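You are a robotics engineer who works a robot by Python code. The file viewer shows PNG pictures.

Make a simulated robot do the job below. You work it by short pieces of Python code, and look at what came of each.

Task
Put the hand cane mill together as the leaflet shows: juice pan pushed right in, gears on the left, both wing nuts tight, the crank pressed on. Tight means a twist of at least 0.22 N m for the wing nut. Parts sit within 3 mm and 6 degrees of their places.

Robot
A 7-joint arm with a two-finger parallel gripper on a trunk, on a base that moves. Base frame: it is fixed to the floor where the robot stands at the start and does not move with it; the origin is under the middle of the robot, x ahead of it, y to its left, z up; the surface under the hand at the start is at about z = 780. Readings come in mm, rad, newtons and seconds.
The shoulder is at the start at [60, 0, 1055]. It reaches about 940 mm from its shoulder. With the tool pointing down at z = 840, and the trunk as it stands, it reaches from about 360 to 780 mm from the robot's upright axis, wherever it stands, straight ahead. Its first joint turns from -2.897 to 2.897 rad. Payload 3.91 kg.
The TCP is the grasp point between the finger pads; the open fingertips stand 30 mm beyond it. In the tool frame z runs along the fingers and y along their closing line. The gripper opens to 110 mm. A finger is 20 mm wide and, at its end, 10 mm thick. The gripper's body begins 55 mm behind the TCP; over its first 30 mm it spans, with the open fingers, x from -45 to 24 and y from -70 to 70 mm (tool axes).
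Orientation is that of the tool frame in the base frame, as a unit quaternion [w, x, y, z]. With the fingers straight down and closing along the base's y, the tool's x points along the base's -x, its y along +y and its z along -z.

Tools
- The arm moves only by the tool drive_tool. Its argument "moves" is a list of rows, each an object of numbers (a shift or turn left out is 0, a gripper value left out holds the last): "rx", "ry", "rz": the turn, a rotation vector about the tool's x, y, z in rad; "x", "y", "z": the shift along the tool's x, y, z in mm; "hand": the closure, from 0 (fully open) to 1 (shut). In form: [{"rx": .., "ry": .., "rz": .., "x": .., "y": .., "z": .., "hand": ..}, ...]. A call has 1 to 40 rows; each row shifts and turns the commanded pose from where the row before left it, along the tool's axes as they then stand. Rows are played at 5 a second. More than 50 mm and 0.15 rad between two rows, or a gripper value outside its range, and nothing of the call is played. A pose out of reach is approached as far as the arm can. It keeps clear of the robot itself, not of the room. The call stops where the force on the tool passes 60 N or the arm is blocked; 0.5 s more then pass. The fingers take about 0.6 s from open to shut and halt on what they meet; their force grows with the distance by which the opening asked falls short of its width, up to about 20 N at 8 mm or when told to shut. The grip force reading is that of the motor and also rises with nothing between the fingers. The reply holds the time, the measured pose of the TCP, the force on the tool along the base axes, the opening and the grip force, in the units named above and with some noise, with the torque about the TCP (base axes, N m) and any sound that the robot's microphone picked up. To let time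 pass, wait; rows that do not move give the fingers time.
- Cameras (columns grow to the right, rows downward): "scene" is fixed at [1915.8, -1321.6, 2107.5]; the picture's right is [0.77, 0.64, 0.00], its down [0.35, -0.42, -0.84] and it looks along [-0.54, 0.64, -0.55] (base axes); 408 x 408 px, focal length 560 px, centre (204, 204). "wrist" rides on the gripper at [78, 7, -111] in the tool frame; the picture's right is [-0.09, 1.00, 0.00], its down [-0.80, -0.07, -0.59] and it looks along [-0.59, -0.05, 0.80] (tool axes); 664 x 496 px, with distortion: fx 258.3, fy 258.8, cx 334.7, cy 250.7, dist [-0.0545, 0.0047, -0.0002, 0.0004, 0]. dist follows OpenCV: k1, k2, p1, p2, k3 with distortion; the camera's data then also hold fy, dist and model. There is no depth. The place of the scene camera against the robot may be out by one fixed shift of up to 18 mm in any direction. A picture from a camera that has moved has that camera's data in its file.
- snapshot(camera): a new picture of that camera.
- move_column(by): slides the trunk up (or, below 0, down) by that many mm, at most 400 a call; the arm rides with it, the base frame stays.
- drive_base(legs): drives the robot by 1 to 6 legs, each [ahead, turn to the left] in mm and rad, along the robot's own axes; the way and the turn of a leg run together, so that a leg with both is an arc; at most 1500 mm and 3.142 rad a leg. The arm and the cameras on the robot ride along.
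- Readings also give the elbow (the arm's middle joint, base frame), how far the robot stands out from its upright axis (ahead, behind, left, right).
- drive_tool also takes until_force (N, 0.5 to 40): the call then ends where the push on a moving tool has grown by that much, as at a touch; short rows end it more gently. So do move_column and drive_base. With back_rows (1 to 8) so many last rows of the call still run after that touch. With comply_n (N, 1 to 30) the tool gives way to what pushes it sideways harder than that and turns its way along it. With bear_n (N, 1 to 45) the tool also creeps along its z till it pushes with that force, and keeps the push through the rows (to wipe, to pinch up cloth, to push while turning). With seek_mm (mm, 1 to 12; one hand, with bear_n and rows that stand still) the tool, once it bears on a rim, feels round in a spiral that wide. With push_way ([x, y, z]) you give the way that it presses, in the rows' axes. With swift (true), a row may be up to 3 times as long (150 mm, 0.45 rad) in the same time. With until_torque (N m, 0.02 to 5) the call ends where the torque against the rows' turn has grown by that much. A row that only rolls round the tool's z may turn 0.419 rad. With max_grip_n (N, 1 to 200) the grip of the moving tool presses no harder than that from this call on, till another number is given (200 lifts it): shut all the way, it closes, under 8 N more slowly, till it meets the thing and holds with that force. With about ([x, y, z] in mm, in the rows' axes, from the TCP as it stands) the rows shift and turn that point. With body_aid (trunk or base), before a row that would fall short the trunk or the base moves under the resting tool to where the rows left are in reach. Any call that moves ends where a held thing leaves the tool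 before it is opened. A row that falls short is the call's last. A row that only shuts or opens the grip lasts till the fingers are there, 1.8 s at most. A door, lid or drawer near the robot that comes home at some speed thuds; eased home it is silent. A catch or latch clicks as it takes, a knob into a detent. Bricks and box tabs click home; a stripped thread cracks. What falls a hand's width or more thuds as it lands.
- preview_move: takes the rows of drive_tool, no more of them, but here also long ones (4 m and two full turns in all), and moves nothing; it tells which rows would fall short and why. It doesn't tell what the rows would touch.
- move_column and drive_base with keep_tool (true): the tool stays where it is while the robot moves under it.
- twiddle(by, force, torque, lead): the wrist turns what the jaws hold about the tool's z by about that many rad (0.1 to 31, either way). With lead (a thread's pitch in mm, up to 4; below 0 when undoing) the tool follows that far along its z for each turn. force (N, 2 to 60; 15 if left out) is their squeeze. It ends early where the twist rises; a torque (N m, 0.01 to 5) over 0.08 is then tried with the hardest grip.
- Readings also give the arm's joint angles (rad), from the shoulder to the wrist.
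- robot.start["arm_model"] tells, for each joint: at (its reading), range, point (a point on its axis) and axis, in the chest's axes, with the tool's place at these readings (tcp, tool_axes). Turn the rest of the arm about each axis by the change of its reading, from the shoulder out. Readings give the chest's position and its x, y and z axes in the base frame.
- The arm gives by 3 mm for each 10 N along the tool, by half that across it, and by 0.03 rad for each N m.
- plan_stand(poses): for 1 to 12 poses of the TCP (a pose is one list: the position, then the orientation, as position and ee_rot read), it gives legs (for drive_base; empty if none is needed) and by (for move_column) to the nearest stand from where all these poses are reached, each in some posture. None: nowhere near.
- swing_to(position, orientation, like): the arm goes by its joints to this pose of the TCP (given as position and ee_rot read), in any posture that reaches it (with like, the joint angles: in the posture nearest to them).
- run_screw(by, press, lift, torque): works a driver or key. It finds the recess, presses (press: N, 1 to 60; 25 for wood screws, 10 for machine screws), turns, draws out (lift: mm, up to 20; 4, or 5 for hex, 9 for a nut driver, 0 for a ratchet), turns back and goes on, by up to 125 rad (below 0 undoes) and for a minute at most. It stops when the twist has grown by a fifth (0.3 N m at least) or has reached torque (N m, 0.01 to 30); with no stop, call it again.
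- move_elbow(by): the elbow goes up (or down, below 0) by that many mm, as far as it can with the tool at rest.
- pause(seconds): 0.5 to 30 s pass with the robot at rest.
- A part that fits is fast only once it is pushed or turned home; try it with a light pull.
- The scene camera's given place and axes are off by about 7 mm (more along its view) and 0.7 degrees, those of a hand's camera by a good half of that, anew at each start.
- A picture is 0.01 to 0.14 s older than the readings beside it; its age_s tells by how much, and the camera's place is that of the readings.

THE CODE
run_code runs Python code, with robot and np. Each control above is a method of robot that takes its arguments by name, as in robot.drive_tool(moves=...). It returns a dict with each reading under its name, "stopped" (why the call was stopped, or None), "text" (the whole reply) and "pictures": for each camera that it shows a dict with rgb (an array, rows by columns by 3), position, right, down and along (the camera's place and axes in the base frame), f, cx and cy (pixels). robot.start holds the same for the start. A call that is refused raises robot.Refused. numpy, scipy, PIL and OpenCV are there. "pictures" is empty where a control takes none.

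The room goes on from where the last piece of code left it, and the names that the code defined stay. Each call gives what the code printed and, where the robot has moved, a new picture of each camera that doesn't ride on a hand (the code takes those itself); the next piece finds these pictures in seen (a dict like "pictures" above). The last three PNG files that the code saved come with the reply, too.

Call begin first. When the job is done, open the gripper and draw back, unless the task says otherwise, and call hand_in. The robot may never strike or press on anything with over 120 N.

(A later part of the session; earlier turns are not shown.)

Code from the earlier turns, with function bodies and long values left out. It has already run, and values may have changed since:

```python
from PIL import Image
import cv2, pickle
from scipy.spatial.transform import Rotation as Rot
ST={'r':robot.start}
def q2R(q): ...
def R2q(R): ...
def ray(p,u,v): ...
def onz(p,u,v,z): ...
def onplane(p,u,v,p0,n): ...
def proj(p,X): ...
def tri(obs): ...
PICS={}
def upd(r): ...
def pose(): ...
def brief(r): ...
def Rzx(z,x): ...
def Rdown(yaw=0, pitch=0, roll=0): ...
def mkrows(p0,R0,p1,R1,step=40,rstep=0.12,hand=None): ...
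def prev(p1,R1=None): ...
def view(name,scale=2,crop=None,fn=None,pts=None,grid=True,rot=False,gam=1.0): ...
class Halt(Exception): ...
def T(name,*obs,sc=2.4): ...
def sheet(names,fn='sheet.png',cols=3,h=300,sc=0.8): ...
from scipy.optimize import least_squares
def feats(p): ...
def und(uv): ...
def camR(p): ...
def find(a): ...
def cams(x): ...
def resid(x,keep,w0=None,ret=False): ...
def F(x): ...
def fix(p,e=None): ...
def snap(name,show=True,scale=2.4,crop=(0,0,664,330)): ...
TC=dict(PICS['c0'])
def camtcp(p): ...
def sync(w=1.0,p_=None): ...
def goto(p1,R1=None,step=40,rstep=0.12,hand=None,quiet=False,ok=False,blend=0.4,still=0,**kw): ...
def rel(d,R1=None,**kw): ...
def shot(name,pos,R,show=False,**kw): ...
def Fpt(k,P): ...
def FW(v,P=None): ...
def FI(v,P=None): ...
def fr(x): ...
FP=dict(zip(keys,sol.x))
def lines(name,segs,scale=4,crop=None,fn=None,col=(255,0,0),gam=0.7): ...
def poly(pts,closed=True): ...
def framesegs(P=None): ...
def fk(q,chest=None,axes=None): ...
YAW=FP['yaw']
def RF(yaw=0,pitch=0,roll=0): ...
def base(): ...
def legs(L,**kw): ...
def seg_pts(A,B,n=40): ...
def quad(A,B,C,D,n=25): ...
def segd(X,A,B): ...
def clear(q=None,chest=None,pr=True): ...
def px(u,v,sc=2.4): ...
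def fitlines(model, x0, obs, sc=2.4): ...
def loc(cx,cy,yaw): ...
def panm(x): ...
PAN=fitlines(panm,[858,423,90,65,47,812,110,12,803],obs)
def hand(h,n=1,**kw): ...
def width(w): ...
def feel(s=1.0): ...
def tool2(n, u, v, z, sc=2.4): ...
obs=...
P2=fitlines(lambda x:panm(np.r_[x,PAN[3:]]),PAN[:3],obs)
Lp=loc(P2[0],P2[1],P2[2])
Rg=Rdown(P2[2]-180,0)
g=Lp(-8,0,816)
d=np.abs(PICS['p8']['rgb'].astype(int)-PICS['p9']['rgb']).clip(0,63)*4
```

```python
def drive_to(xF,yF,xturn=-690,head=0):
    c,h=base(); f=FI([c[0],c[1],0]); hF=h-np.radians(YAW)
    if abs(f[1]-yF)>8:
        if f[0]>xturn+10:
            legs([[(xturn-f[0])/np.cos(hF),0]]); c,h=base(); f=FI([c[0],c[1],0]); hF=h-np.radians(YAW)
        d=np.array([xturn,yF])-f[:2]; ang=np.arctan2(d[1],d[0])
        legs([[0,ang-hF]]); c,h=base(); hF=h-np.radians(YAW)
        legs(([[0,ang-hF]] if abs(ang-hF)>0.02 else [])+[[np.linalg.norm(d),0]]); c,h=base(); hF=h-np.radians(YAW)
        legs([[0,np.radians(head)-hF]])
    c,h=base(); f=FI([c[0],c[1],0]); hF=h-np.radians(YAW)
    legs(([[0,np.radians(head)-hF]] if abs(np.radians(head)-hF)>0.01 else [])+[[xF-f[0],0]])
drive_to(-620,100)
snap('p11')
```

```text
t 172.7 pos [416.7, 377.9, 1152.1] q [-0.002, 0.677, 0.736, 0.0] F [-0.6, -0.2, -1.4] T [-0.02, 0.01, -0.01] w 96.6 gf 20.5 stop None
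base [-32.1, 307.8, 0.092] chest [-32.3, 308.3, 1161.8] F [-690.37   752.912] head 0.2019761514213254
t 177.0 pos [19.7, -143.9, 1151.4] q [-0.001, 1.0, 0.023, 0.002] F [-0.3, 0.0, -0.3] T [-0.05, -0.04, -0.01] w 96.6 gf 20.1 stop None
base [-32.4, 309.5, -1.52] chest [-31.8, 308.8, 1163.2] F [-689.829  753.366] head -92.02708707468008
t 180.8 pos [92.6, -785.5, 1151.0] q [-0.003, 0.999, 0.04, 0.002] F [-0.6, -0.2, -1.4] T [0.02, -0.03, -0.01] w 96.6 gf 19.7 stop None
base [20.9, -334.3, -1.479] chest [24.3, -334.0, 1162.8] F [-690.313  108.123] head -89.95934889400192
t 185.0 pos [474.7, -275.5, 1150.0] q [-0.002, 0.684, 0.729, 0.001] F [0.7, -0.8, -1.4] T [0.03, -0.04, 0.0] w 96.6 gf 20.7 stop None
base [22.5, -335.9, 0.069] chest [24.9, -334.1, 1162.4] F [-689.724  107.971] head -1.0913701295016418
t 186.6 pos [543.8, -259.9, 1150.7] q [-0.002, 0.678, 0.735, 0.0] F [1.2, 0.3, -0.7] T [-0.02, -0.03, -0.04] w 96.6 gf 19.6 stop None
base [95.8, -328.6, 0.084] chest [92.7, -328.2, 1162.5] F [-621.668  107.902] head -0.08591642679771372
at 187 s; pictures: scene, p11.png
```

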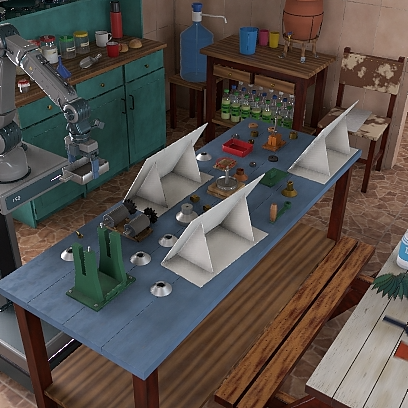

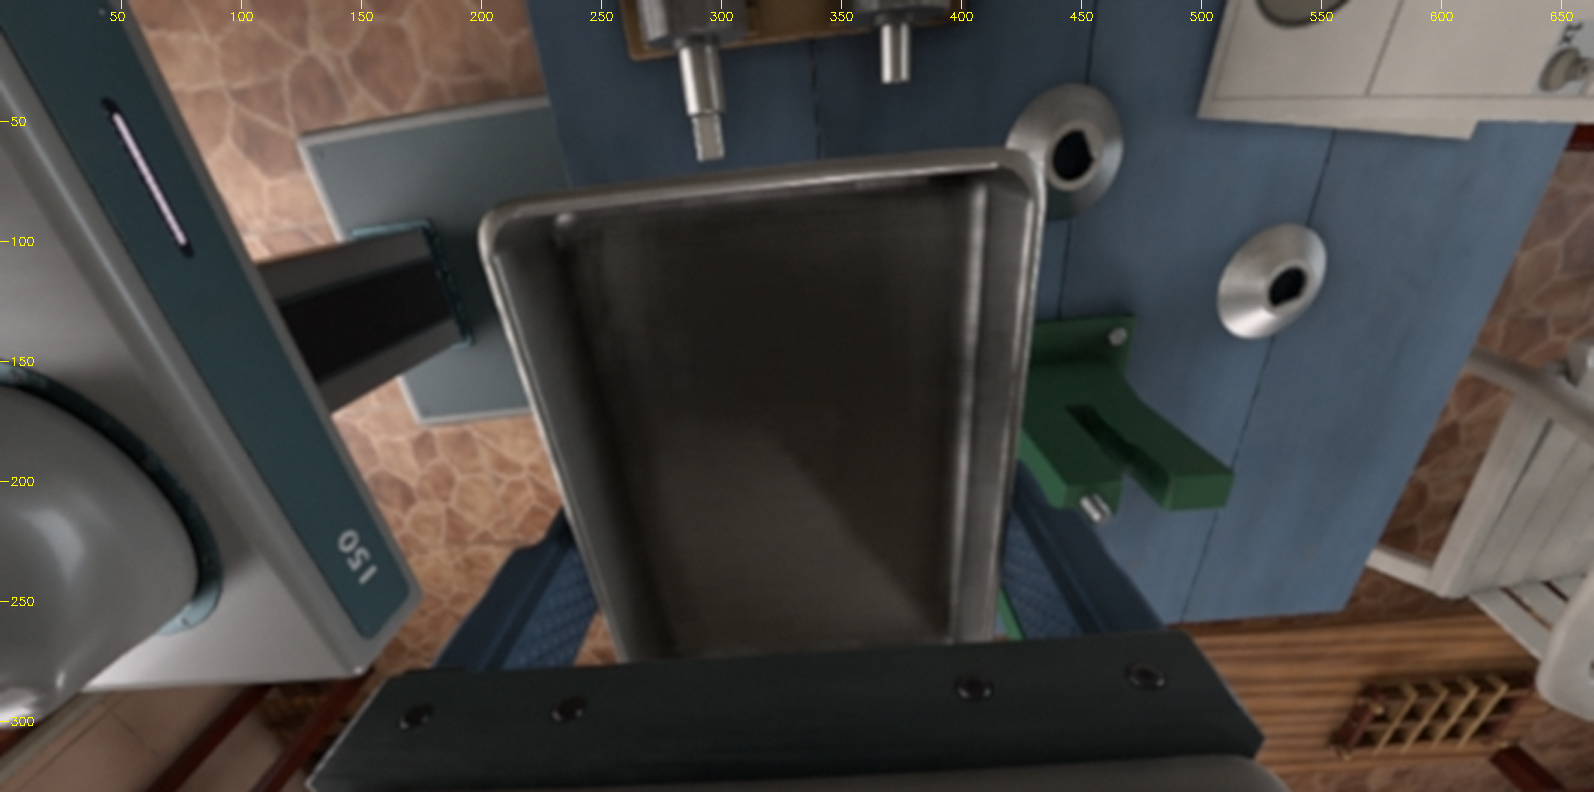

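```python
print(proj(PICS['p11'],FW([FP['bx'],FP['by'],FP['zb']]))*2.4+.7,(1118,336),proj(PICS['p11'],FW([FP['xt'],FP['yo'],FP['zt']]))*2.4+.7,(1234,472))
goto(FW([-195,-55,1120]),RF(-165,0),quiet=True,step=20); clear()
goto(FW([-195,-55,860]),quiet=True,step=15); clear()
snap('p12')
```

```text
[1119.251  334.758] (1118, 336) [1237.022  474.204] (1234, 472)
clear {} elbow F [-446.   93. 1526.] q [-0.02  0.22 -0.49  2.09  0.14  0.86  2.33]
clear {'mill': ('cam', 39)} elbow F [-276.   17. 1400.] q [ 0.28  0.8  -0.15  2.16  0.53  0.21  1.96]
at 193 s; pictures: scene, p12.png
```

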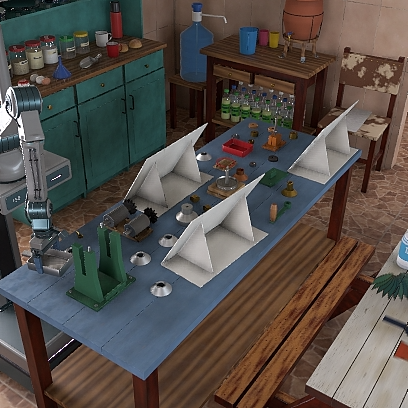

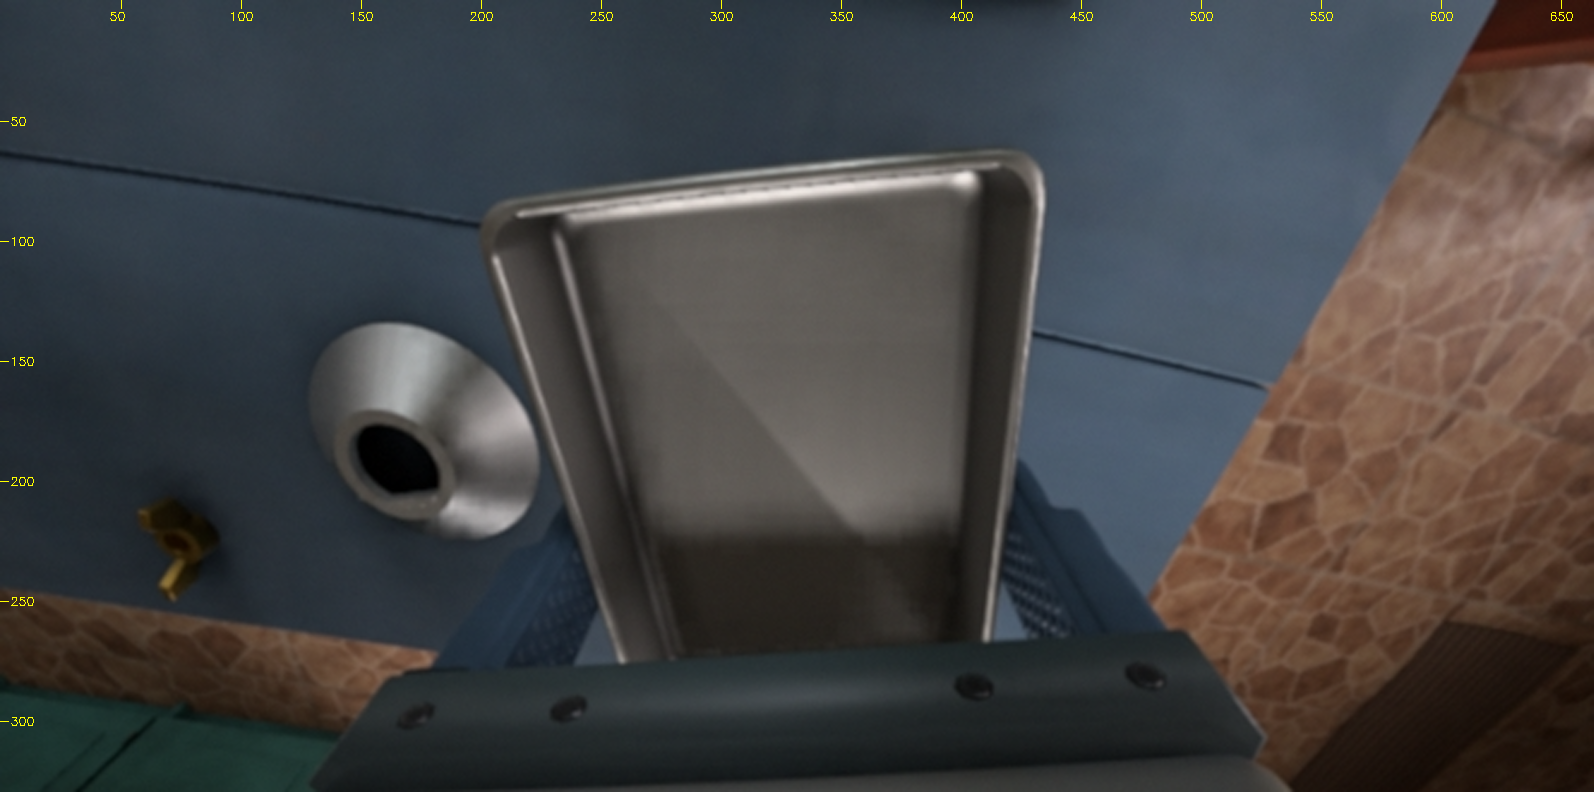

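```python
def column(by,keep=True):
    r=upd(robot.move_column(by=float(by),keep_tool=keep)); sync(); brief(r); print(r['chest position']); clear()
column(-110)
goto(FW([-195,-55,825]),RF(-165,0),quiet=True,step=10)
r=goto(FW([-195,-55,808]),step=2,until_force=3,ok=True); feel(); clear()
```

```text
t 195.4 pos [532.2, -452.6, 860.6] q [0.001, 0.985, 0.174, 0.003] F [0.4, -0.4, -1.8] T [-0.02, 0.0, 0.02] w 96.6 gf 20.4 stop None
[92.6, -328.7, 1052.5]
clear {'mill': ('cam', 40)} elbow F [-341.   67. 1361.] q [ 0.12  0.53 -0.34  2.2   0.39  0.46  2.1 ]
t 198.5 pos [531.3, -453.7, 815.5] q [-0.002, 0.985, 0.175, 0.0] F [0.0, -0.4, 0.1] T [-0.06, 0.0, 0.01] w 96.6 gf 20.5 stop stopped in row 7: the force on the tool changed by as much as was asked; the commanded pose now lies on the row's line, as far along as the tool got
   > joints allow a turn about the tool's z of: [1.571, -6.283]
   > stopped in row 7: the force on the tool changed by as much as was asked; the commanded pose now lies on the row's line, as far along as the tool got
pos [531.3, -453.8, 815.5] F(mill) [-195.8  -55.7  815.5] ['mean force: [0.18, -0.14, 0.32]'] T [0.0, -0.05, 0.01] w 96.6 gf 20.5
clear {'mill': ('cam', 38)} elbow F [-312.   48. 1335.] q [ 0.2   0.64 -0.26  2.19  0.46  0.36  2.04]
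at 199 s; pictures: scene
```

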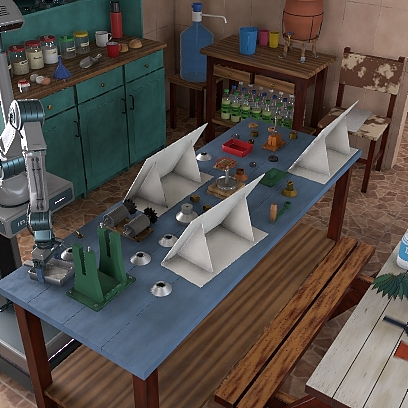

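```python
hand(0,2)
rel([0,0,60],step=15,quiet=True)
goto(FW([-200,-55,1000]),quiet=True); clear()
goto(FW([-200,-55,1000]),RF(-75,0),quiet=True); clear()
goto(FW([-200,-55,1000]),RF(15,0),quiet=True); clear()
shot('q1',FW([-170,-45,920]),RF(15,15),True); clear()
shot('q2',FW([-120,0,980]),RF(0,35),True); clear()
```

```text
t 200.4 pos [531.6, -453.6, 815.4] q [0.001, 0.985, 0.175, -0.004] F [-0.6, 0.1, -0.2] T [0.03, -0.02, -0.02] w 109.9 gf 0.0 stop None
   > mean force: [-0.23, 0.16, 0.14]
   > joints allow a turn about the tool's z of: [1.571, -6.283]
clear {'mill': ('cam', 99)} elbow F [-439.   96. 1414.] q [-0.07  0.24 -0.55  2.11  0.16  0.83  2.3 ]
clear {'mill': ('body', 93)} elbow F [-446.   78. 1415.] q [ 0.15  0.22 -0.3   2.11  0.09  0.82  0.8 ]
clear {'mill': ('body', 117)} elbow F [-453.   64. 1416.] q [ 0.35  0.21 -0.08  2.11  0.02  0.82 -0.7 ]
clear {'mill': ('body', 88)} elbow F [-419.   27. 1397.] q [ 0.54  0.35  0.1   2.25  0.39  0.37 -1.06]
clear {'mill': ('body', 87)} elbow F [-467.   21. 1412.] q [ 0.92  0.26  0.67  2.34  0.94  0.02 -1.25]
at 212 s; pictures: scene, q1.png, q2.png
```

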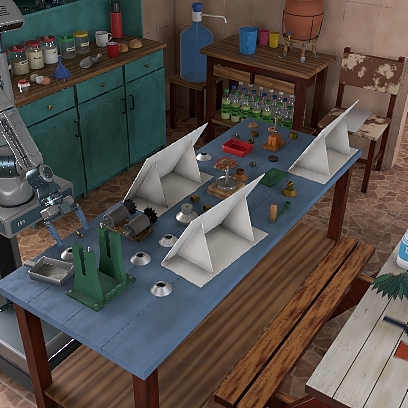

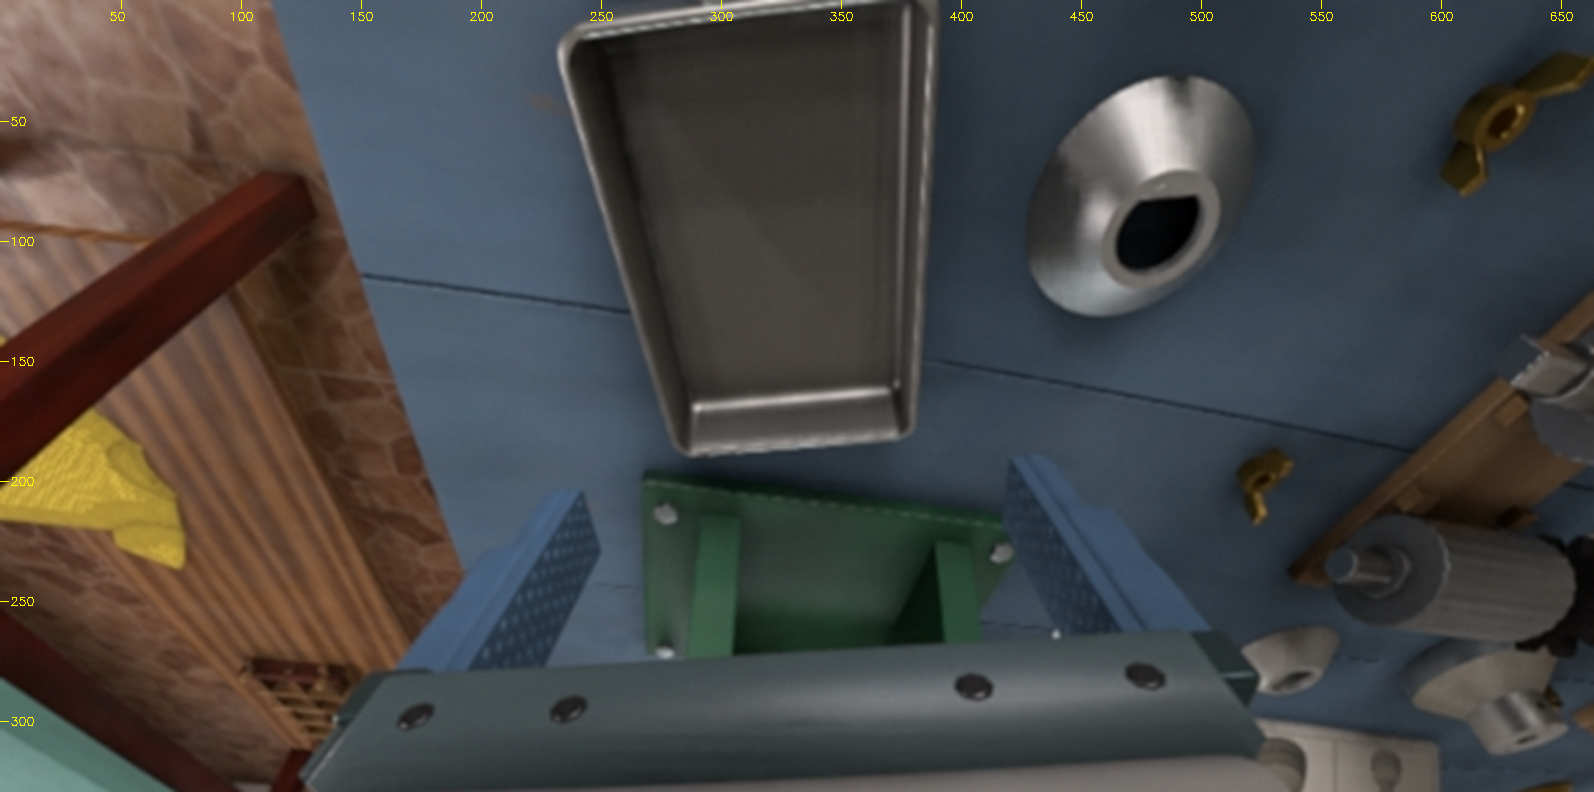

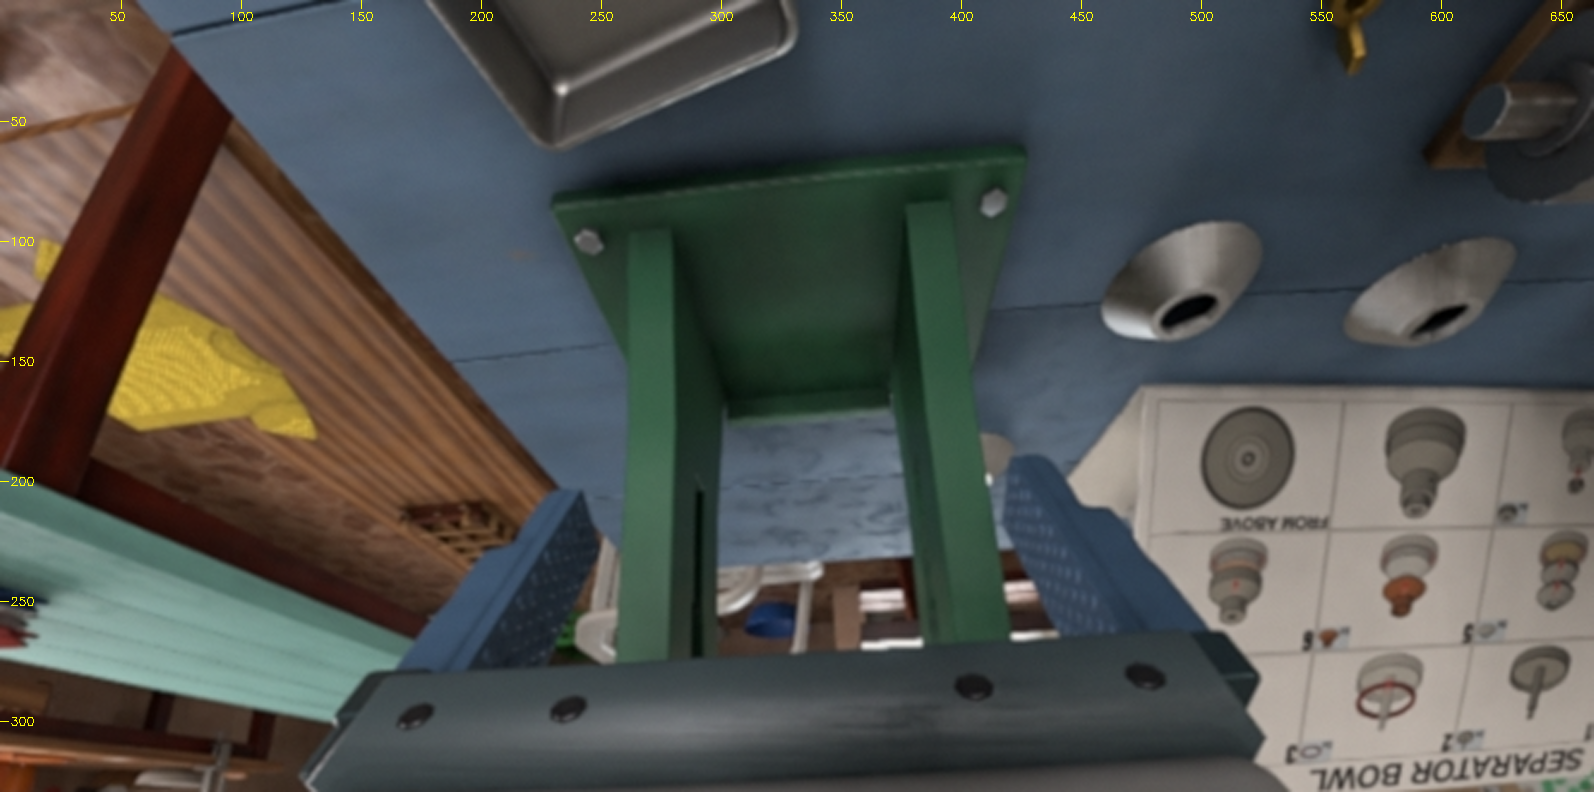

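```python
from scipy.ndimage import map_coordinates, gaussian_filter
FP.update(xs=8.4,xu=11.6,z1=945.5,z2=950.5,z3=989.0)
def millgeo(P):
    half=[(P['xb'],P['zp']),(P['xt'],P['zk']),(P['xt'],P['zt']),(P['xc'],P['zt']),(P['xu'],P['z3']),(P['xu'],P['z2']),(P['xs'],P['z1']),(P['xs'],P['zs'])]
    E=[]
    for sy in(1,-1):
      for sx in(1,-1):
        for y in (P['yi'],P['yo']):
            for a,b in[(0,1),(1,2),(2,3),(4,5),(6,7)]: E.append([[sx*half[a][0],sy*y,half[a][1]],[sx*half[b][0],sy*y,half[b][1]]])
        for a in (0,2): E.append([[sx*half[a][0],sy*P['yi'],half[a][1]],[sx*half[a][0],sy*P['yo'],half[a][1]]])
      E.append([[P['xb'],sy*P['yo'],P['zp']],[-P['xb'],sy*P['yo'],P['zp']]])
    return np.array(E,float)
def millboxes(P):
    # convex pieces as half-spaces (n,d): n.x<=d
    B=[]
    def box(lo,hi): return [(np.eye(3)[i],hi[i]) for i in range(3)]+[(-np.eye(3)[i],-lo[i]) for i in range(3)]
    for sy in (1,-1):
        y0,y1=sorted([sy*P['yi'],sy*P['yo']])
        k=(P['xb']-P['xt'])/(P['zk']-P['zp'])
        B.append(box([-99,y0,P['zp']],[99,y1,P['zs']])+[(np.array([s,0,k])/np.hypot(1,k),(P['xb']+k*P['zp'])/np.hypot(1,k)) for s in(1,-1)])
        for sx in(1,-1):
            for xa,za,zb in[(P['xs'],P['zs']-1,P['z1']),(P['xu'],P['z1']-1,P['zt'])]:
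                x0,x1=sorted([sx*xa,sx*P['xt']]); B.append(box([x0,y0,za],[x1,y1,zb]))
    return B
def occluded(o,X,B,shrink=0.7):
    occ=np.zeros(len(X),bool); D=X-o
    for H in B:
        t0=np.zeros(len(X));t1=np.ones(len(X))
        for n,d in H:
            den=D@n; num=(d-shrink)-o@n
            with np.errstate(divide='ignore',invalid='ignore'): t=num/den
            t1=np.where(den>0,np.minimum(t1,t),t1); t0=np.where(den<0,np.maximum(t0,t),t0)
        occ|=t0<t1
    return occ
def dcam(p_,d):
    q=dict(p_); R=Rot.from_rotvec(d[3:6]).as_matrix()@camR(p_); q['right'],q['down'],q['along']=R.T; q['position']=p_['position']+d[:3]; return q
def gmask(p_,extra=None):
    m=np.full((496,664),255,np.uint8); m[255:]=0
    cv2.fillPoly(m,[np.array([[0,496],[0,275],[150,274],[520,257],[664,255],[664,496]])],0)
    w=p_.get('w',110)/2
    for s_ in(1,-1):
        for z0,z1,th in[(-60,5,22),(-5,31,12)]:
            c=np.array([[x,s_*(w+y),z] for x in(-11.5,11.5) for y in(-1.5,th) for z in(z0,z1)])
            cv2.fillConvexPoly(m,cv2.convexHull(proj(TC,c).astype(np.int32)),0)
    for c in (extra or []): cv2.fillConvexPoly(m,cv2.convexHull(np.array(c).astype(np.int32)),0)
    return cv2.erode(m,np.ones((5,5),np.uint8))
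def edgeobs(p_,q,P,rng=4,extra=None,B2=[]):
    E=millgeo(P); idx=[];ts=[]
    for i,(A,B) in enumerate(E):
        L=np.linalg.norm(B-A); n=max(2,int(L/5))
        for t in np.linspace(3/L,1-3/L,n): idx.append(i);ts.append(t)
    idx=np.array(idx);ts=np.array(ts); X=E[idx,0]+(E[idx,1]-E[idx,0])*ts[:,None]
    vis=~occluded(FI(q['position'],P),X,millboxes(P)+B2)
    XW=FW(X,P); vis&=((XW-q['position'])@q['along'])>30
    uv=proj(q,XW); u2=proj(q,FW(X+(E[idx,1]-E[idx,0])*0.01,P)); tg=u2-uv; tg/=np.linalg.norm(tg,axis=1)[:,None]; nr=np.c_[-tg[:,1],tg[:,0]]
    m=gmask(p_,extra); vis&=(uv[:,0]>6)&(uv[:,0]<657)&(uv[:,1]>4)&(uv[:,1]<490)
    vis[vis]=m[uv[vis,1].astype(int),uv[vis,0].astype(int)]>0
    # drop points close to another visible edge
    vi=np.where(vis)[0]; dd=np.linalg.norm(uv[vi][:,None]-uv[vi][None],axis=2); dd[idx[vi][:,None]==idx[vi][None]]=99
    if len(vi): vis[vi[dd.min(1)<3.5]]=False
    idx,ts,uv,tg,nr=[a[vis] for a in(idx,ts,uv,tg,nr)]
    s_=np.arange(-rng-1,rng+1.01,0.25); im=p_['rgb'].astype(float)
    G=uv[:,None,None,:]+s_[None,:,None,None]*nr[:,None,None,:]+np.arange(-2,3)[None,None,:,None]*tg[:,None,None,:]
    V=np.stack([map_coordinates(im[...,c],[G[...,1],G[...,0]],order=3,mode='nearest').mean(2) for c in range(3)],-1)
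    g=np.linalg.norm(V[:,6:]-V[:,:-6],axis=2); sc=s_[3:-3]
    k=np.argmax(g*np.exp(-(sc/(rng*1.2))**2/2),1); ok=(k>0)&(k<len(sc)-1)&(g[np.arange(len(k)),k]>7)
    off=np.zeros(len(k))
    for i in np.where(ok)[0]:
        j=k[i]
        while 0<j<len(sc)-1 and (g[i,j+1]>g[i,j] or g[i,j-1]>g[i,j]): j+=1 if g[i,j+1]>g[i,j-1] else -1
        if not 0<j<len(sc)-1: ok[i]=False; continue
        w_=np.clip(g[i]-0.6*g[i,j],0,None)*(np.abs(sc-sc[j])<1.8); off[i]=(w_*sc).sum()/w_.sum()
    return idx[ok],ts[ok],(uv+off[:,None]*nr)[ok],nr[ok]
def edgeres(q,P,ob):
    E=millgeo(P); idx,ts,uv,nr=ob
    return ((proj(q,FW(E[idx,0]+(E[idx,1]-E[idx,0])*ts[:,None],P))-uv)*nr).sum(1)
def rob(r): return np.sign(r)*np.sqrt(np.log1p(r*r))
def locate(name,extra=None,B2=[],sp=2.0,pr=True):
    p_=PICS[name]; d=np.zeros(6)
    for rng in(5,3,2):
        ob=edgeobs(p_,dcam(p_,d),FP,rng,extra,B2)
        s_=least_squares(lambda d:np.r_[rob(edgeres(dcam(p_,d),FP,ob)/(0.25*rng))*0.6,d[:3]/sp,d[3:]/0.0025],d,x_scale=[1,1,1,.003,.003,.003]); d=s_.x
    q=dcam(p_,d); r=edgeres(q,FP,ob)
    Rt=camR(q)@camR(TC).T; tcp=q['position']-Rt@TC['position']
    sd=np.sqrt(np.diag(np.linalg.inv(s_.jac.T@s_.jac)))
    if pr: print(name,'n',len(r),'med|r|',np.median(np.abs(r)).round(2),'d',d[:3].round(2),np.degrees(d[3:]).round(2),'sd',sd[:3].round(2),'TCP(mill)',FI(tcp).round(2),'read',FI(p_['tcp'][0]).round(2))
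    q['tcp']=(tcp,Rt); PICS[name+'L']=q
    return tcp,Rt
fn_=['f1','f2','f3','f4','f5','f6','f7']; dk=['cx','cy','yaw','zp','yi','yo','xb','xt','zt','xc','zk','xs','xu']
x=np.r_[[FP[k] for k in dk],np.zeros(6*len(fn_))]
for rng in(4,2.5,2):
    P=dict(FP,**dict(zip(dk,x))); D=x[len(dk):].reshape(-1,6)
    obs_=[edgeobs(PICS[n],dcam(PICS[n],D[i]),P,rng) for i,n in enumerate(fn_)]
    def f(x):
        P=dict(FP,**dict(zip(dk,x))); D=x[len(dk):].reshape(-1,6)
        return np.r_[np.concatenate([rob(edgeres(dcam(PICS[n],D[i]),P,obs_[i])/(0.25*rng))*0.6 for i,n in enumerate(fn_)]),(D[:,:3]/0.8).ravel(),(D[:,3:]/0.002).ravel(),(x[:len(dk)]-[FP[k] for k in dk])/3]
    x=least_squares(f,x,x_scale=np.r_[np.ones(len(dk)),np.tile([1,1,1,.003,.003,.003],len(fn_))]).x
P=dict(FP,**dict(zip(dk,x))); print({k:round(float(P[k]),2) for k in dk}); D=x[len(dk):].reshape(-1,6); print(np.c_[D[:,:3],np.degrees(D[:,3:])],[len(o[0]) for o in obs_])
FP.update(P)
for n in ['f1','f4','f7','q1','q2']: locate(n)
lines('q2L',[FW(e) for e in millgeo(FP)],scale=5,crop=(220,50,440,280))
```

```text
{'cx': 721.67, 'cy': -381.32, 'yaw': 5.04, 'zp': 792.51, 'yi': 50.1, 'yo': 69.58, 'xb': 59.12, 'xt': 42.18, 'zt': 991.78, 'xc': 13.81, 'zk': 883.72, 'xs': 8.13, 'xu': 11.96}
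[[-0.933  0.237 -0.082 -0.036  0.043  0.081]
 [ 0.208 -0.173  0.472  0.008 -0.015  0.045]
 [-0.452 -0.508  0.125 -0.038  0.009 -0.018]
 [-0.371 -0.224  0.884 -0.007 -0.016  0.033]
 [-0.334  0.57  -0.563  0.032  0.047 -0.037]
 [ 1.189  0.391 -0.486  0.093 -0.033 -0.198]
 [ 0.677 -0.283 -0.374  0.03   0.031  0.069]] [311, 200, 119, 296, 320, 283, 107]
f1 n 312 med|r| 0.12 d [-1.16  0.23 -0.2 ] [-0.04 -0.    0.09] sd [0.45 0.38 0.42] TCP(mill) [ -80.5     2.89 1079.59] read [ -80.16    1.37 1078.7 ]
f4 n 296 med|r| 0.15 d [-0.42 -0.26  0.99] [-0.   -0.03  0.04] sd [0.33 0.29 0.29] TCP(mill) [  -3.24   -3.18 1075.4 ] read [  -2.01   -3.72 1073.8 ]
f7 n 108 med|r| 0.22 d [ 0.92 -0.54 -0.45] [0.05 0.06 0.04] sd [0.56 0.63 0.5 ] TCP(mill) [ -28.21  146.43 1022.14] read [ -27.58  144.4  1022.4 ]
q1 n 23 med|r| 0.14 d [ 0.33 -0.52  1.06] [ 0.01 -0.03 -0.02] sd [1.02 0.75 1.23] TCP(mill) [-170.22  -44.05  921.36] read [-170.81  -42.93  921.7 ]
q2 n 210 med|r| 0.16 d [-0.24 -0.78  0.02] [-0.05  0.05  0.06] sd [0.44 0.43 0.81] TCP(mill) [-120.2     0.64  979.17] read [-120.64    0.03  978.6 ]
at 212 s; pictures: q2L_o.png
```

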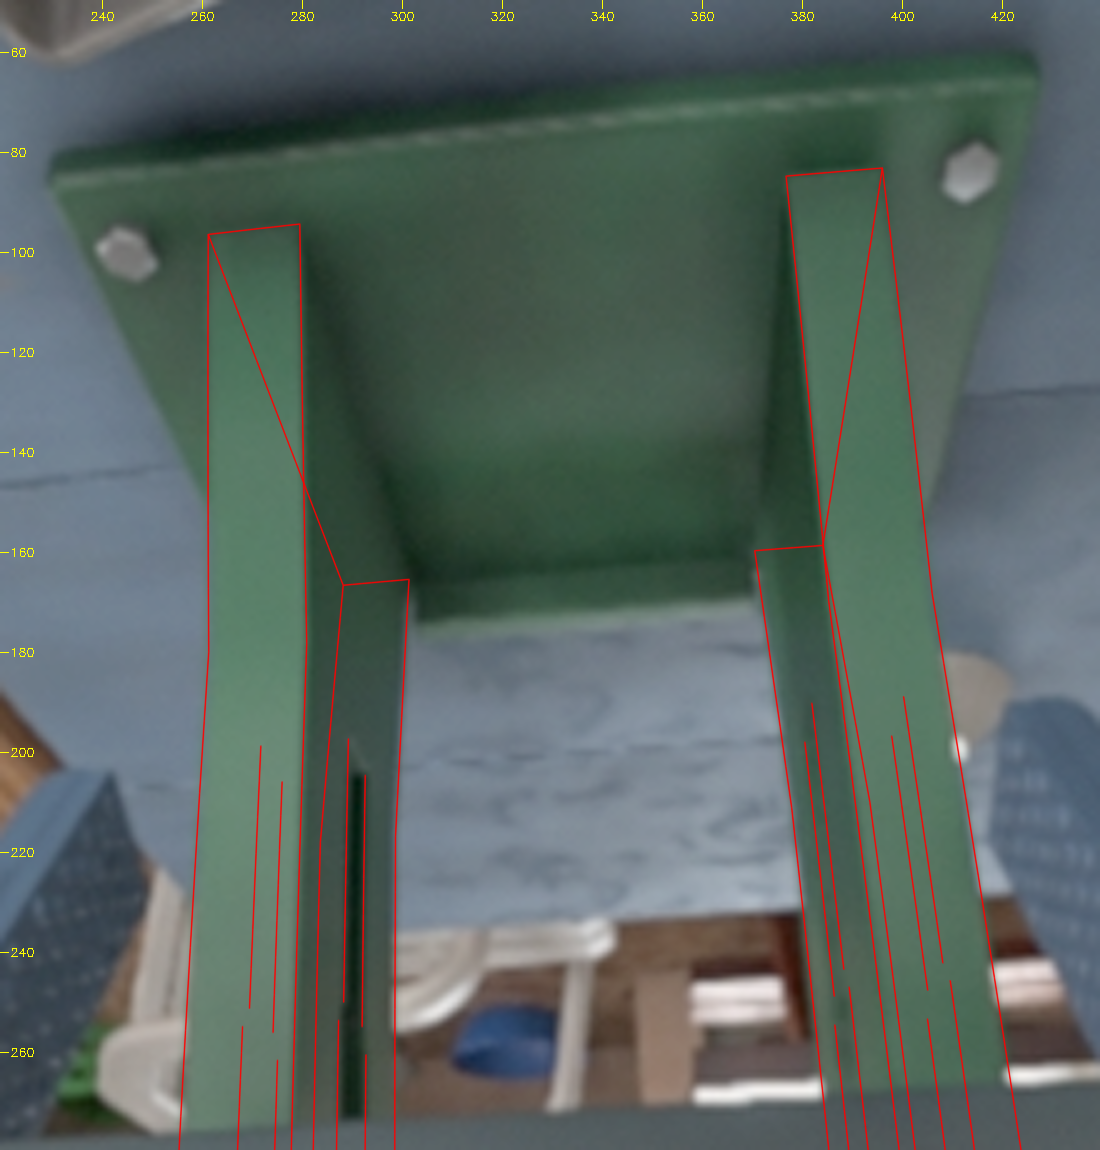

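```python
YAW=FP['yaw']
obs=[('q1','near',936,60),('q1','near',917,410),('q1','far',562,80),('q1','far',667,420),('q1','rear',720,455),('q1','rear',890,441),('q1','front',600,19),('q1','front',690,7),('q2','rear',600,134),('q2','rear',770,62),('q2','far',440,18),('q2','far',525,130)]
c0=FW([-188,-53.6,0])
P3=fitlines(lambda x:panm(np.r_[x[:3],65.6,47.8,x[3],PAN[6:]]),[c0[0],c0[1],20,815],obs); print(FI([P3[0],P3[1],0]))
Lp=loc(*P3[:3]); Rg=Rdown(P3[2],20); g=Lp(-35,0,818)
goto(g+[0,0,100],Rg,quiet=True); clear()
goto(g+[0,0,45],Rg,quiet=True); clear()
goto(g,Rg,until_force=5,step=10); clear()
snap('q3')
```

```text
fit [ 539.23 -448.61   20.28  815.85] rms 1.32 max 2.93
[-187.65   -50.993    0.   ]
clear {'mill': ('body', 145)} elbow F [-466.   -4. 1405.] q [ 0.96  0.3   0.41  2.4   0.56  0.27 -1.39]
clear {'mill': ('body', 144)} elbow F [-442.  -63. 1372.] q [ 1.04  0.49  0.5   2.42  0.59  0.07 -1.48]
t 216.2 pos [508.2, -461.0, 817.6] q [0.171, -0.173, 0.969, 0.03] F [-0.2, -0.7, -1.6] T [-0.01, 0.02, -0.01] w 109.9 gf 0.0 stop None
   > joints allow a turn about the tool's z of: [5.585, -3.491]
clear {'mill': ('body', 143)} elbow F [-424. -113. 1332.] q [ 1.08  0.66  0.54  2.41  0.55 -0.08 -1.49]
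at 216 s; pictures: scene, q3.png
```

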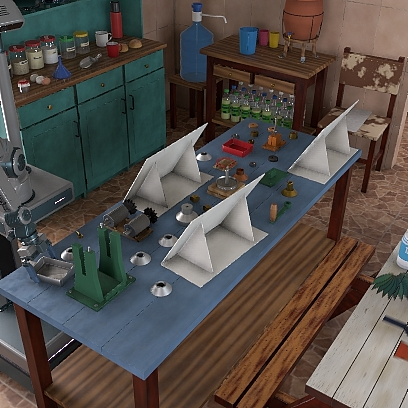

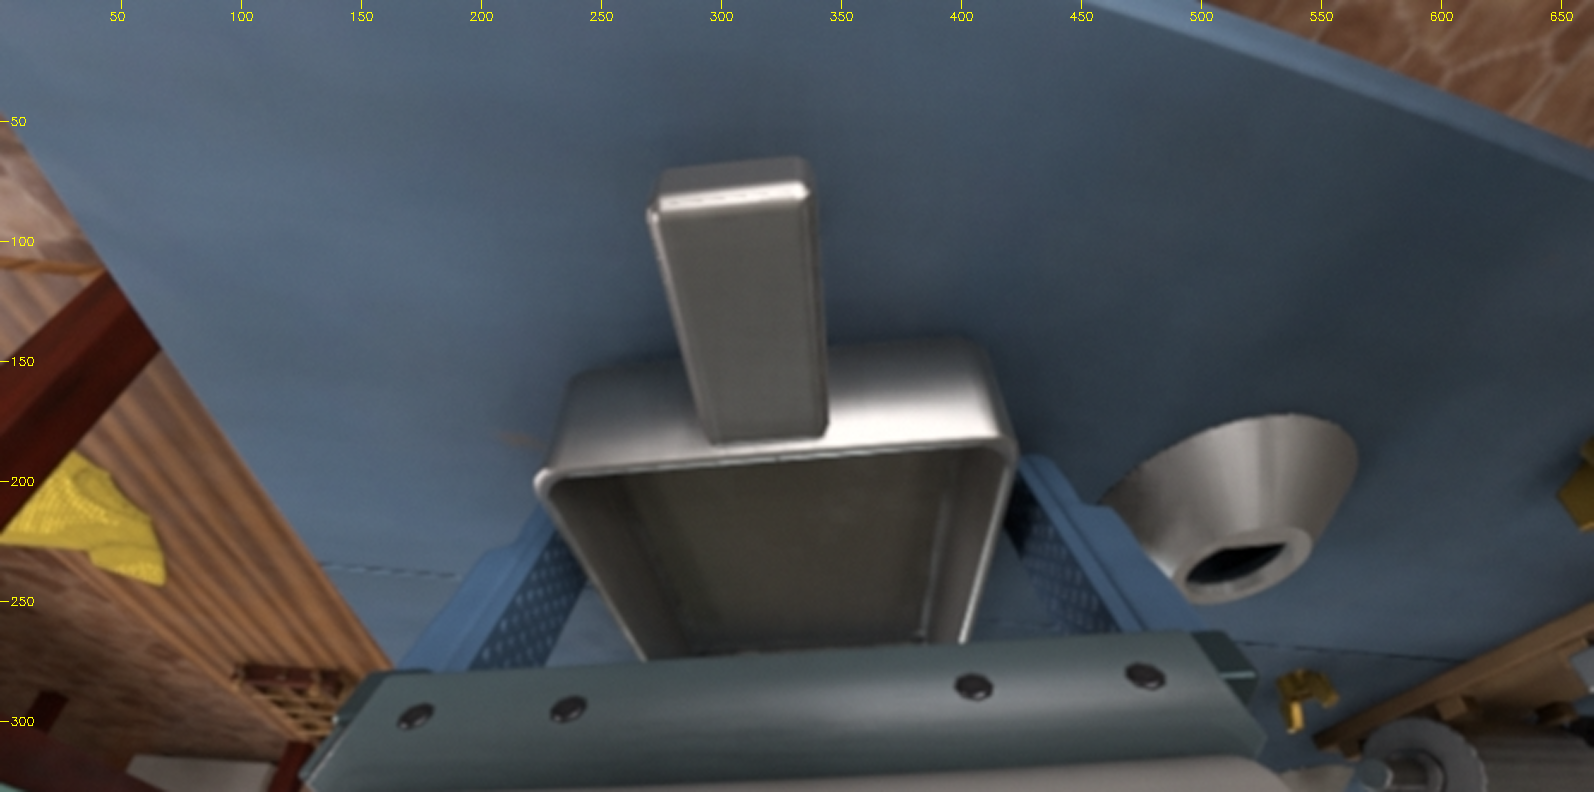

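```python
hand(1,3); zg=pose()[0][2]
rel([0,0,40],step=8,quiet=True); feel()
snap('q4',show=False)
Rp=RF(0,20)
goto(FW([-180,0,zg+40]),Rp,step=10,rstep=0.05,quiet=True,still=2); clear(); feel()
snap('q5')
def toolpl(u,v,p0,n,sc=2.4): return onplane(TC,*px(u,v,sc),p0,n)
```

```text
t 217.3 pos [508.2, -461.0, 817.9] q [0.171, -0.173, 0.97, 0.029] F [0.4, 0.0, 0.0] T [0.0, -0.02, 0.01] w 96.6 gf 20.4 stop None
   > mean force: [0.31, -0.05, 0.23]
   > joints allow a turn about the tool's z of: [5.585, -3.491]
pos [506.3, -459.9, 856.5] F(mill) [-221.4  -59.3  856.5] ['mean force: [0.09, 0.21, -1.22]'] T [-0.01, 0.07, 0.05] w 96.6 gf 19.9
clear {'mill': ('body', 111)} elbow F [-392.  -19. 1370.] q [ 0.71  0.5   0.42  2.42  0.83 -0.09 -1.21]
pos [542.3, -397.8, 855.9] F(mill) [-180.1   -0.6  855.9] ['mean force: [-0.17, 0.22, -1.34]'] T [-0.04, 0.01, 0.02] w 96.6 gf 20.1
at 223 s; pictures: scene, q5.png
```

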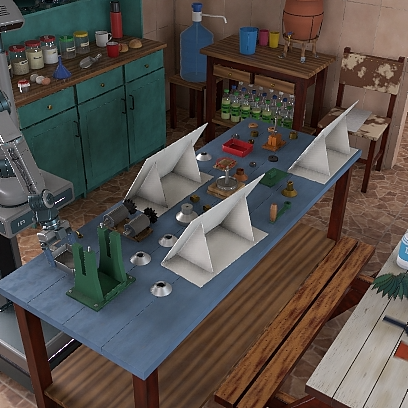

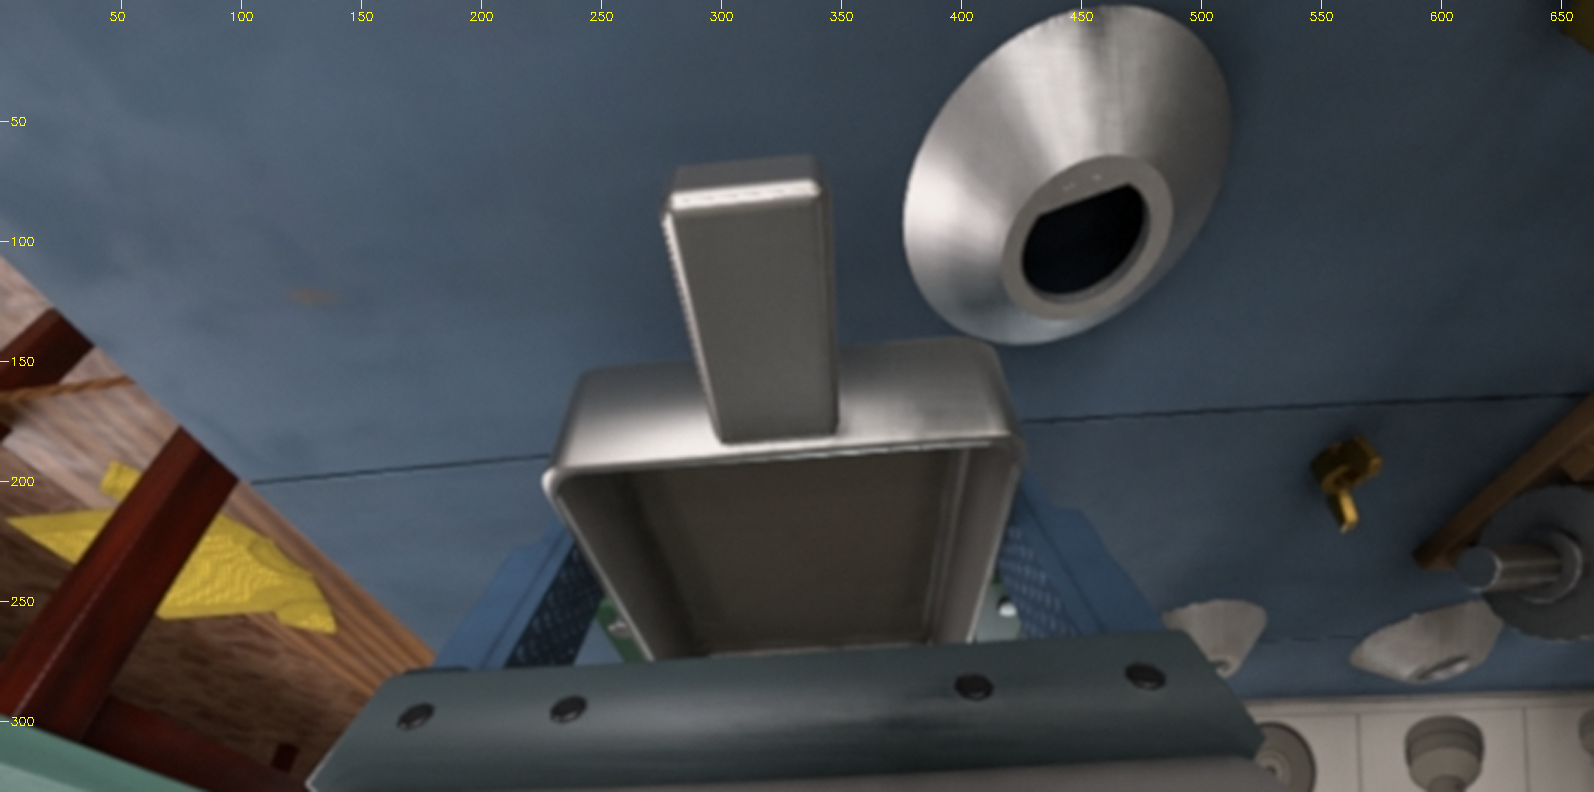

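```python
q5=PICS['q5']; t5,R5=camtcp(q5)
for nm,u,v,z in [('rimR1',550,505,-2),('rimR2',645,655,-2),('rimL1',1020,465,-2),('rimL2',976,638,-2),('rimF',760,455,-2),('tabR',662,215,-4),('tabL',830,200,-4)]:
    X=onz(q5,*px(u,v),t5[2]+z); print(nm,FI(X)-FI(t5))
print((proj(q5,FW([[-FP['bx'],FP['by'],FP['zb']],[-FP['bx'],-FP['by'],FP['zb']]]))+.5)*2.4)
goto(FW([-172,0,zg+15]),Rp,step=8,quiet=True,until_force=4)
r=goto(FW([-135,0,zg+15]),Rp,step=4,until_force=4,ok=True); feel()
snap('q6')
```

```text
rimR1 [-23.547 -46.803  -2.   ]
rimR2 [ 39.822 -45.4    -2.   ]
rimL1 [-25.401  46.73   -2.   ]
rimL2 [41.183 48.79  -2.   ]
rimF [-32.53  -2.75  -2.  ]
tabR [-74.852 -10.575  -4.   ]
tabL [-74.747  11.939  -4.   ]
[[1010.875  609.73 ]
 [ 621.36   633.227]]
t 226.8 pos [586.8, -394.4, 831.7] q [0.172, -0.043, 0.984, 0.008] F [0.0, 0.4, -1.0] T [-0.02, 0.05, -0.01] w 96.6 gf 19.9 stop None
   > joints allow a turn about the tool's z of: [5.061, -4.189]
pos [587.6, -393.4, 832.8] F(mill) [-134.6   -0.2  832.8] ['mean force: [-0.1, 0.0, -1.02]'] T [-0.02, 0.01, 0.01] w 96.6 gf 20.3
at 228 s; pictures: scene, q6.png
```

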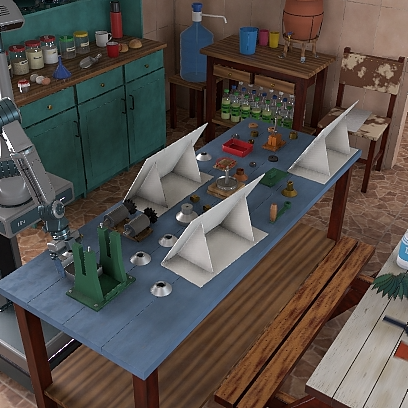

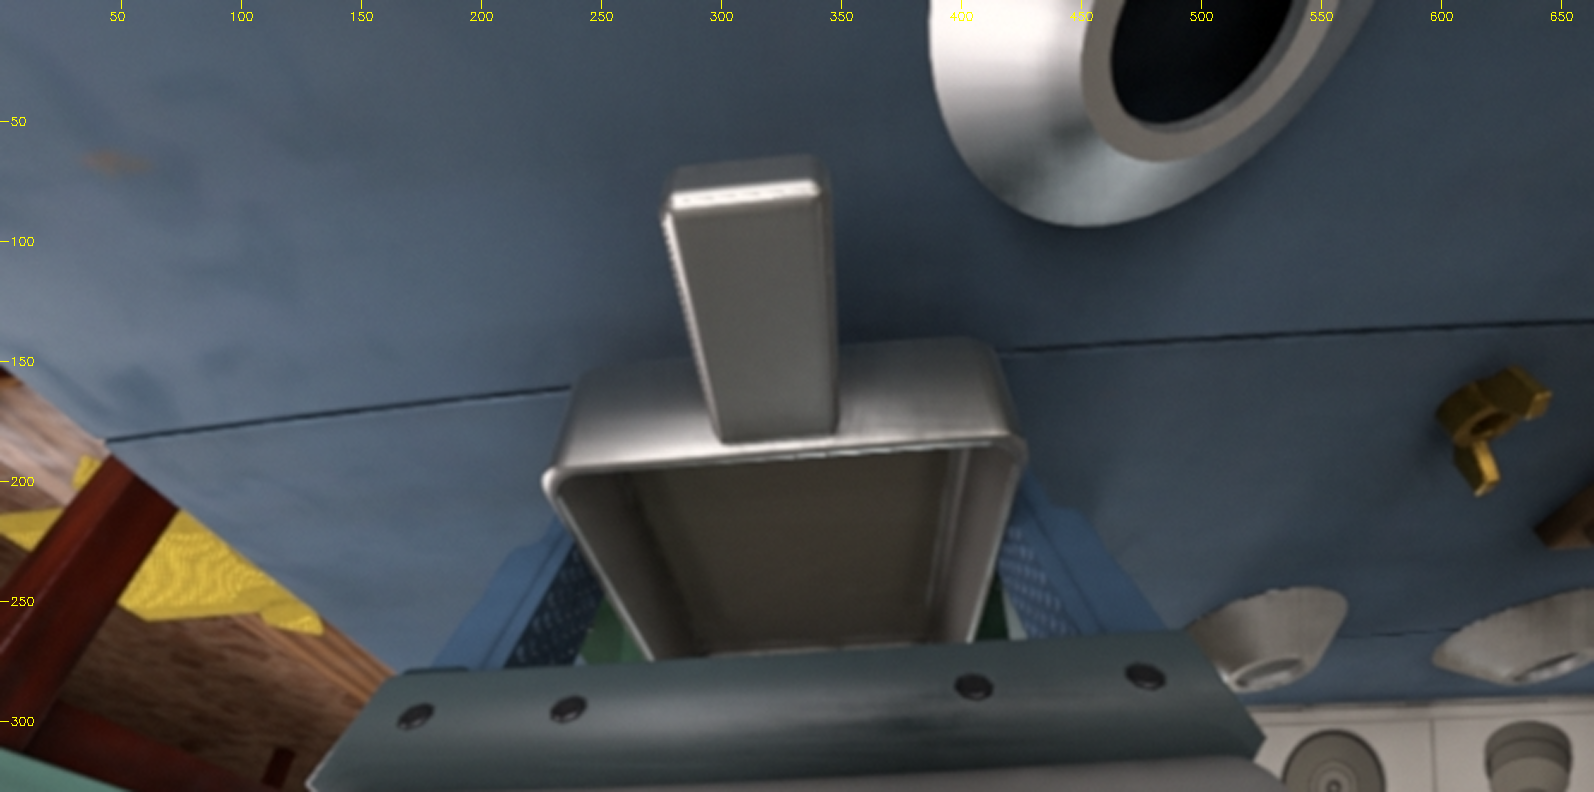

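```python
r=goto(FW([-84,0,zg+14]),Rp,step=4,until_force=4); feel(); clear()
r=goto(FW([-84,0,zg+5]),Rp,step=1.5,until_force=2.5,ok=True); feel()
snap('q7')
```

```text
t 230.8 pos [639.4, -388.8, 831.7] q [0.173, -0.043, 0.984, 0.007] F [0.6, 1.0, -1.7] T [-0.04, 0.01, -0.01] w 96.6 gf 20.3 stop None
   > joints allow a turn about the tool's z of: [4.538, -4.014]
pos [637.4, -388.7, 831.6] F(mill) [-84.6   0.1 831.6] ['mean force: [0.0, -0.16, -1.21]'] T [-0.01, 0.0, -0.03] w 96.6 gf 19.7
clear {'mill': ('body', 14)} elbow F [-313.   37. 1335.] q [ 0.28  0.64  0.03  2.12  1.    0.08 -1.25]
t 233.1 pos [639.5, -389.6, 828.1] q [0.173, -0.043, 0.984, 0.006] F [-0.2, 1.4, 0.1] T [-0.08, -0.05, 0.01] w 96.6 gf 20.2 stop stopped in row 4: the force on the tool changed by as much as was asked; the commanded pose now lies on the row's line, as far along as the tool got
   > joints allow a turn about the tool's z of: [4.538, -4.014]
   > stopped in row 4: the force on the tool changed by as much as was asked; the commanded pose now lies on the row's line, as far along as the tool got
pos [639.4, -390.4, 829.9] F(mill) [-82.8  -1.8 829.9] ['mean force: [-0.15, 0.08, -0.18]'] T [-0.05, -0.02, 0.02] w 96.6 gf 20.2
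at 234 s; pictures: scene, q7.png
```

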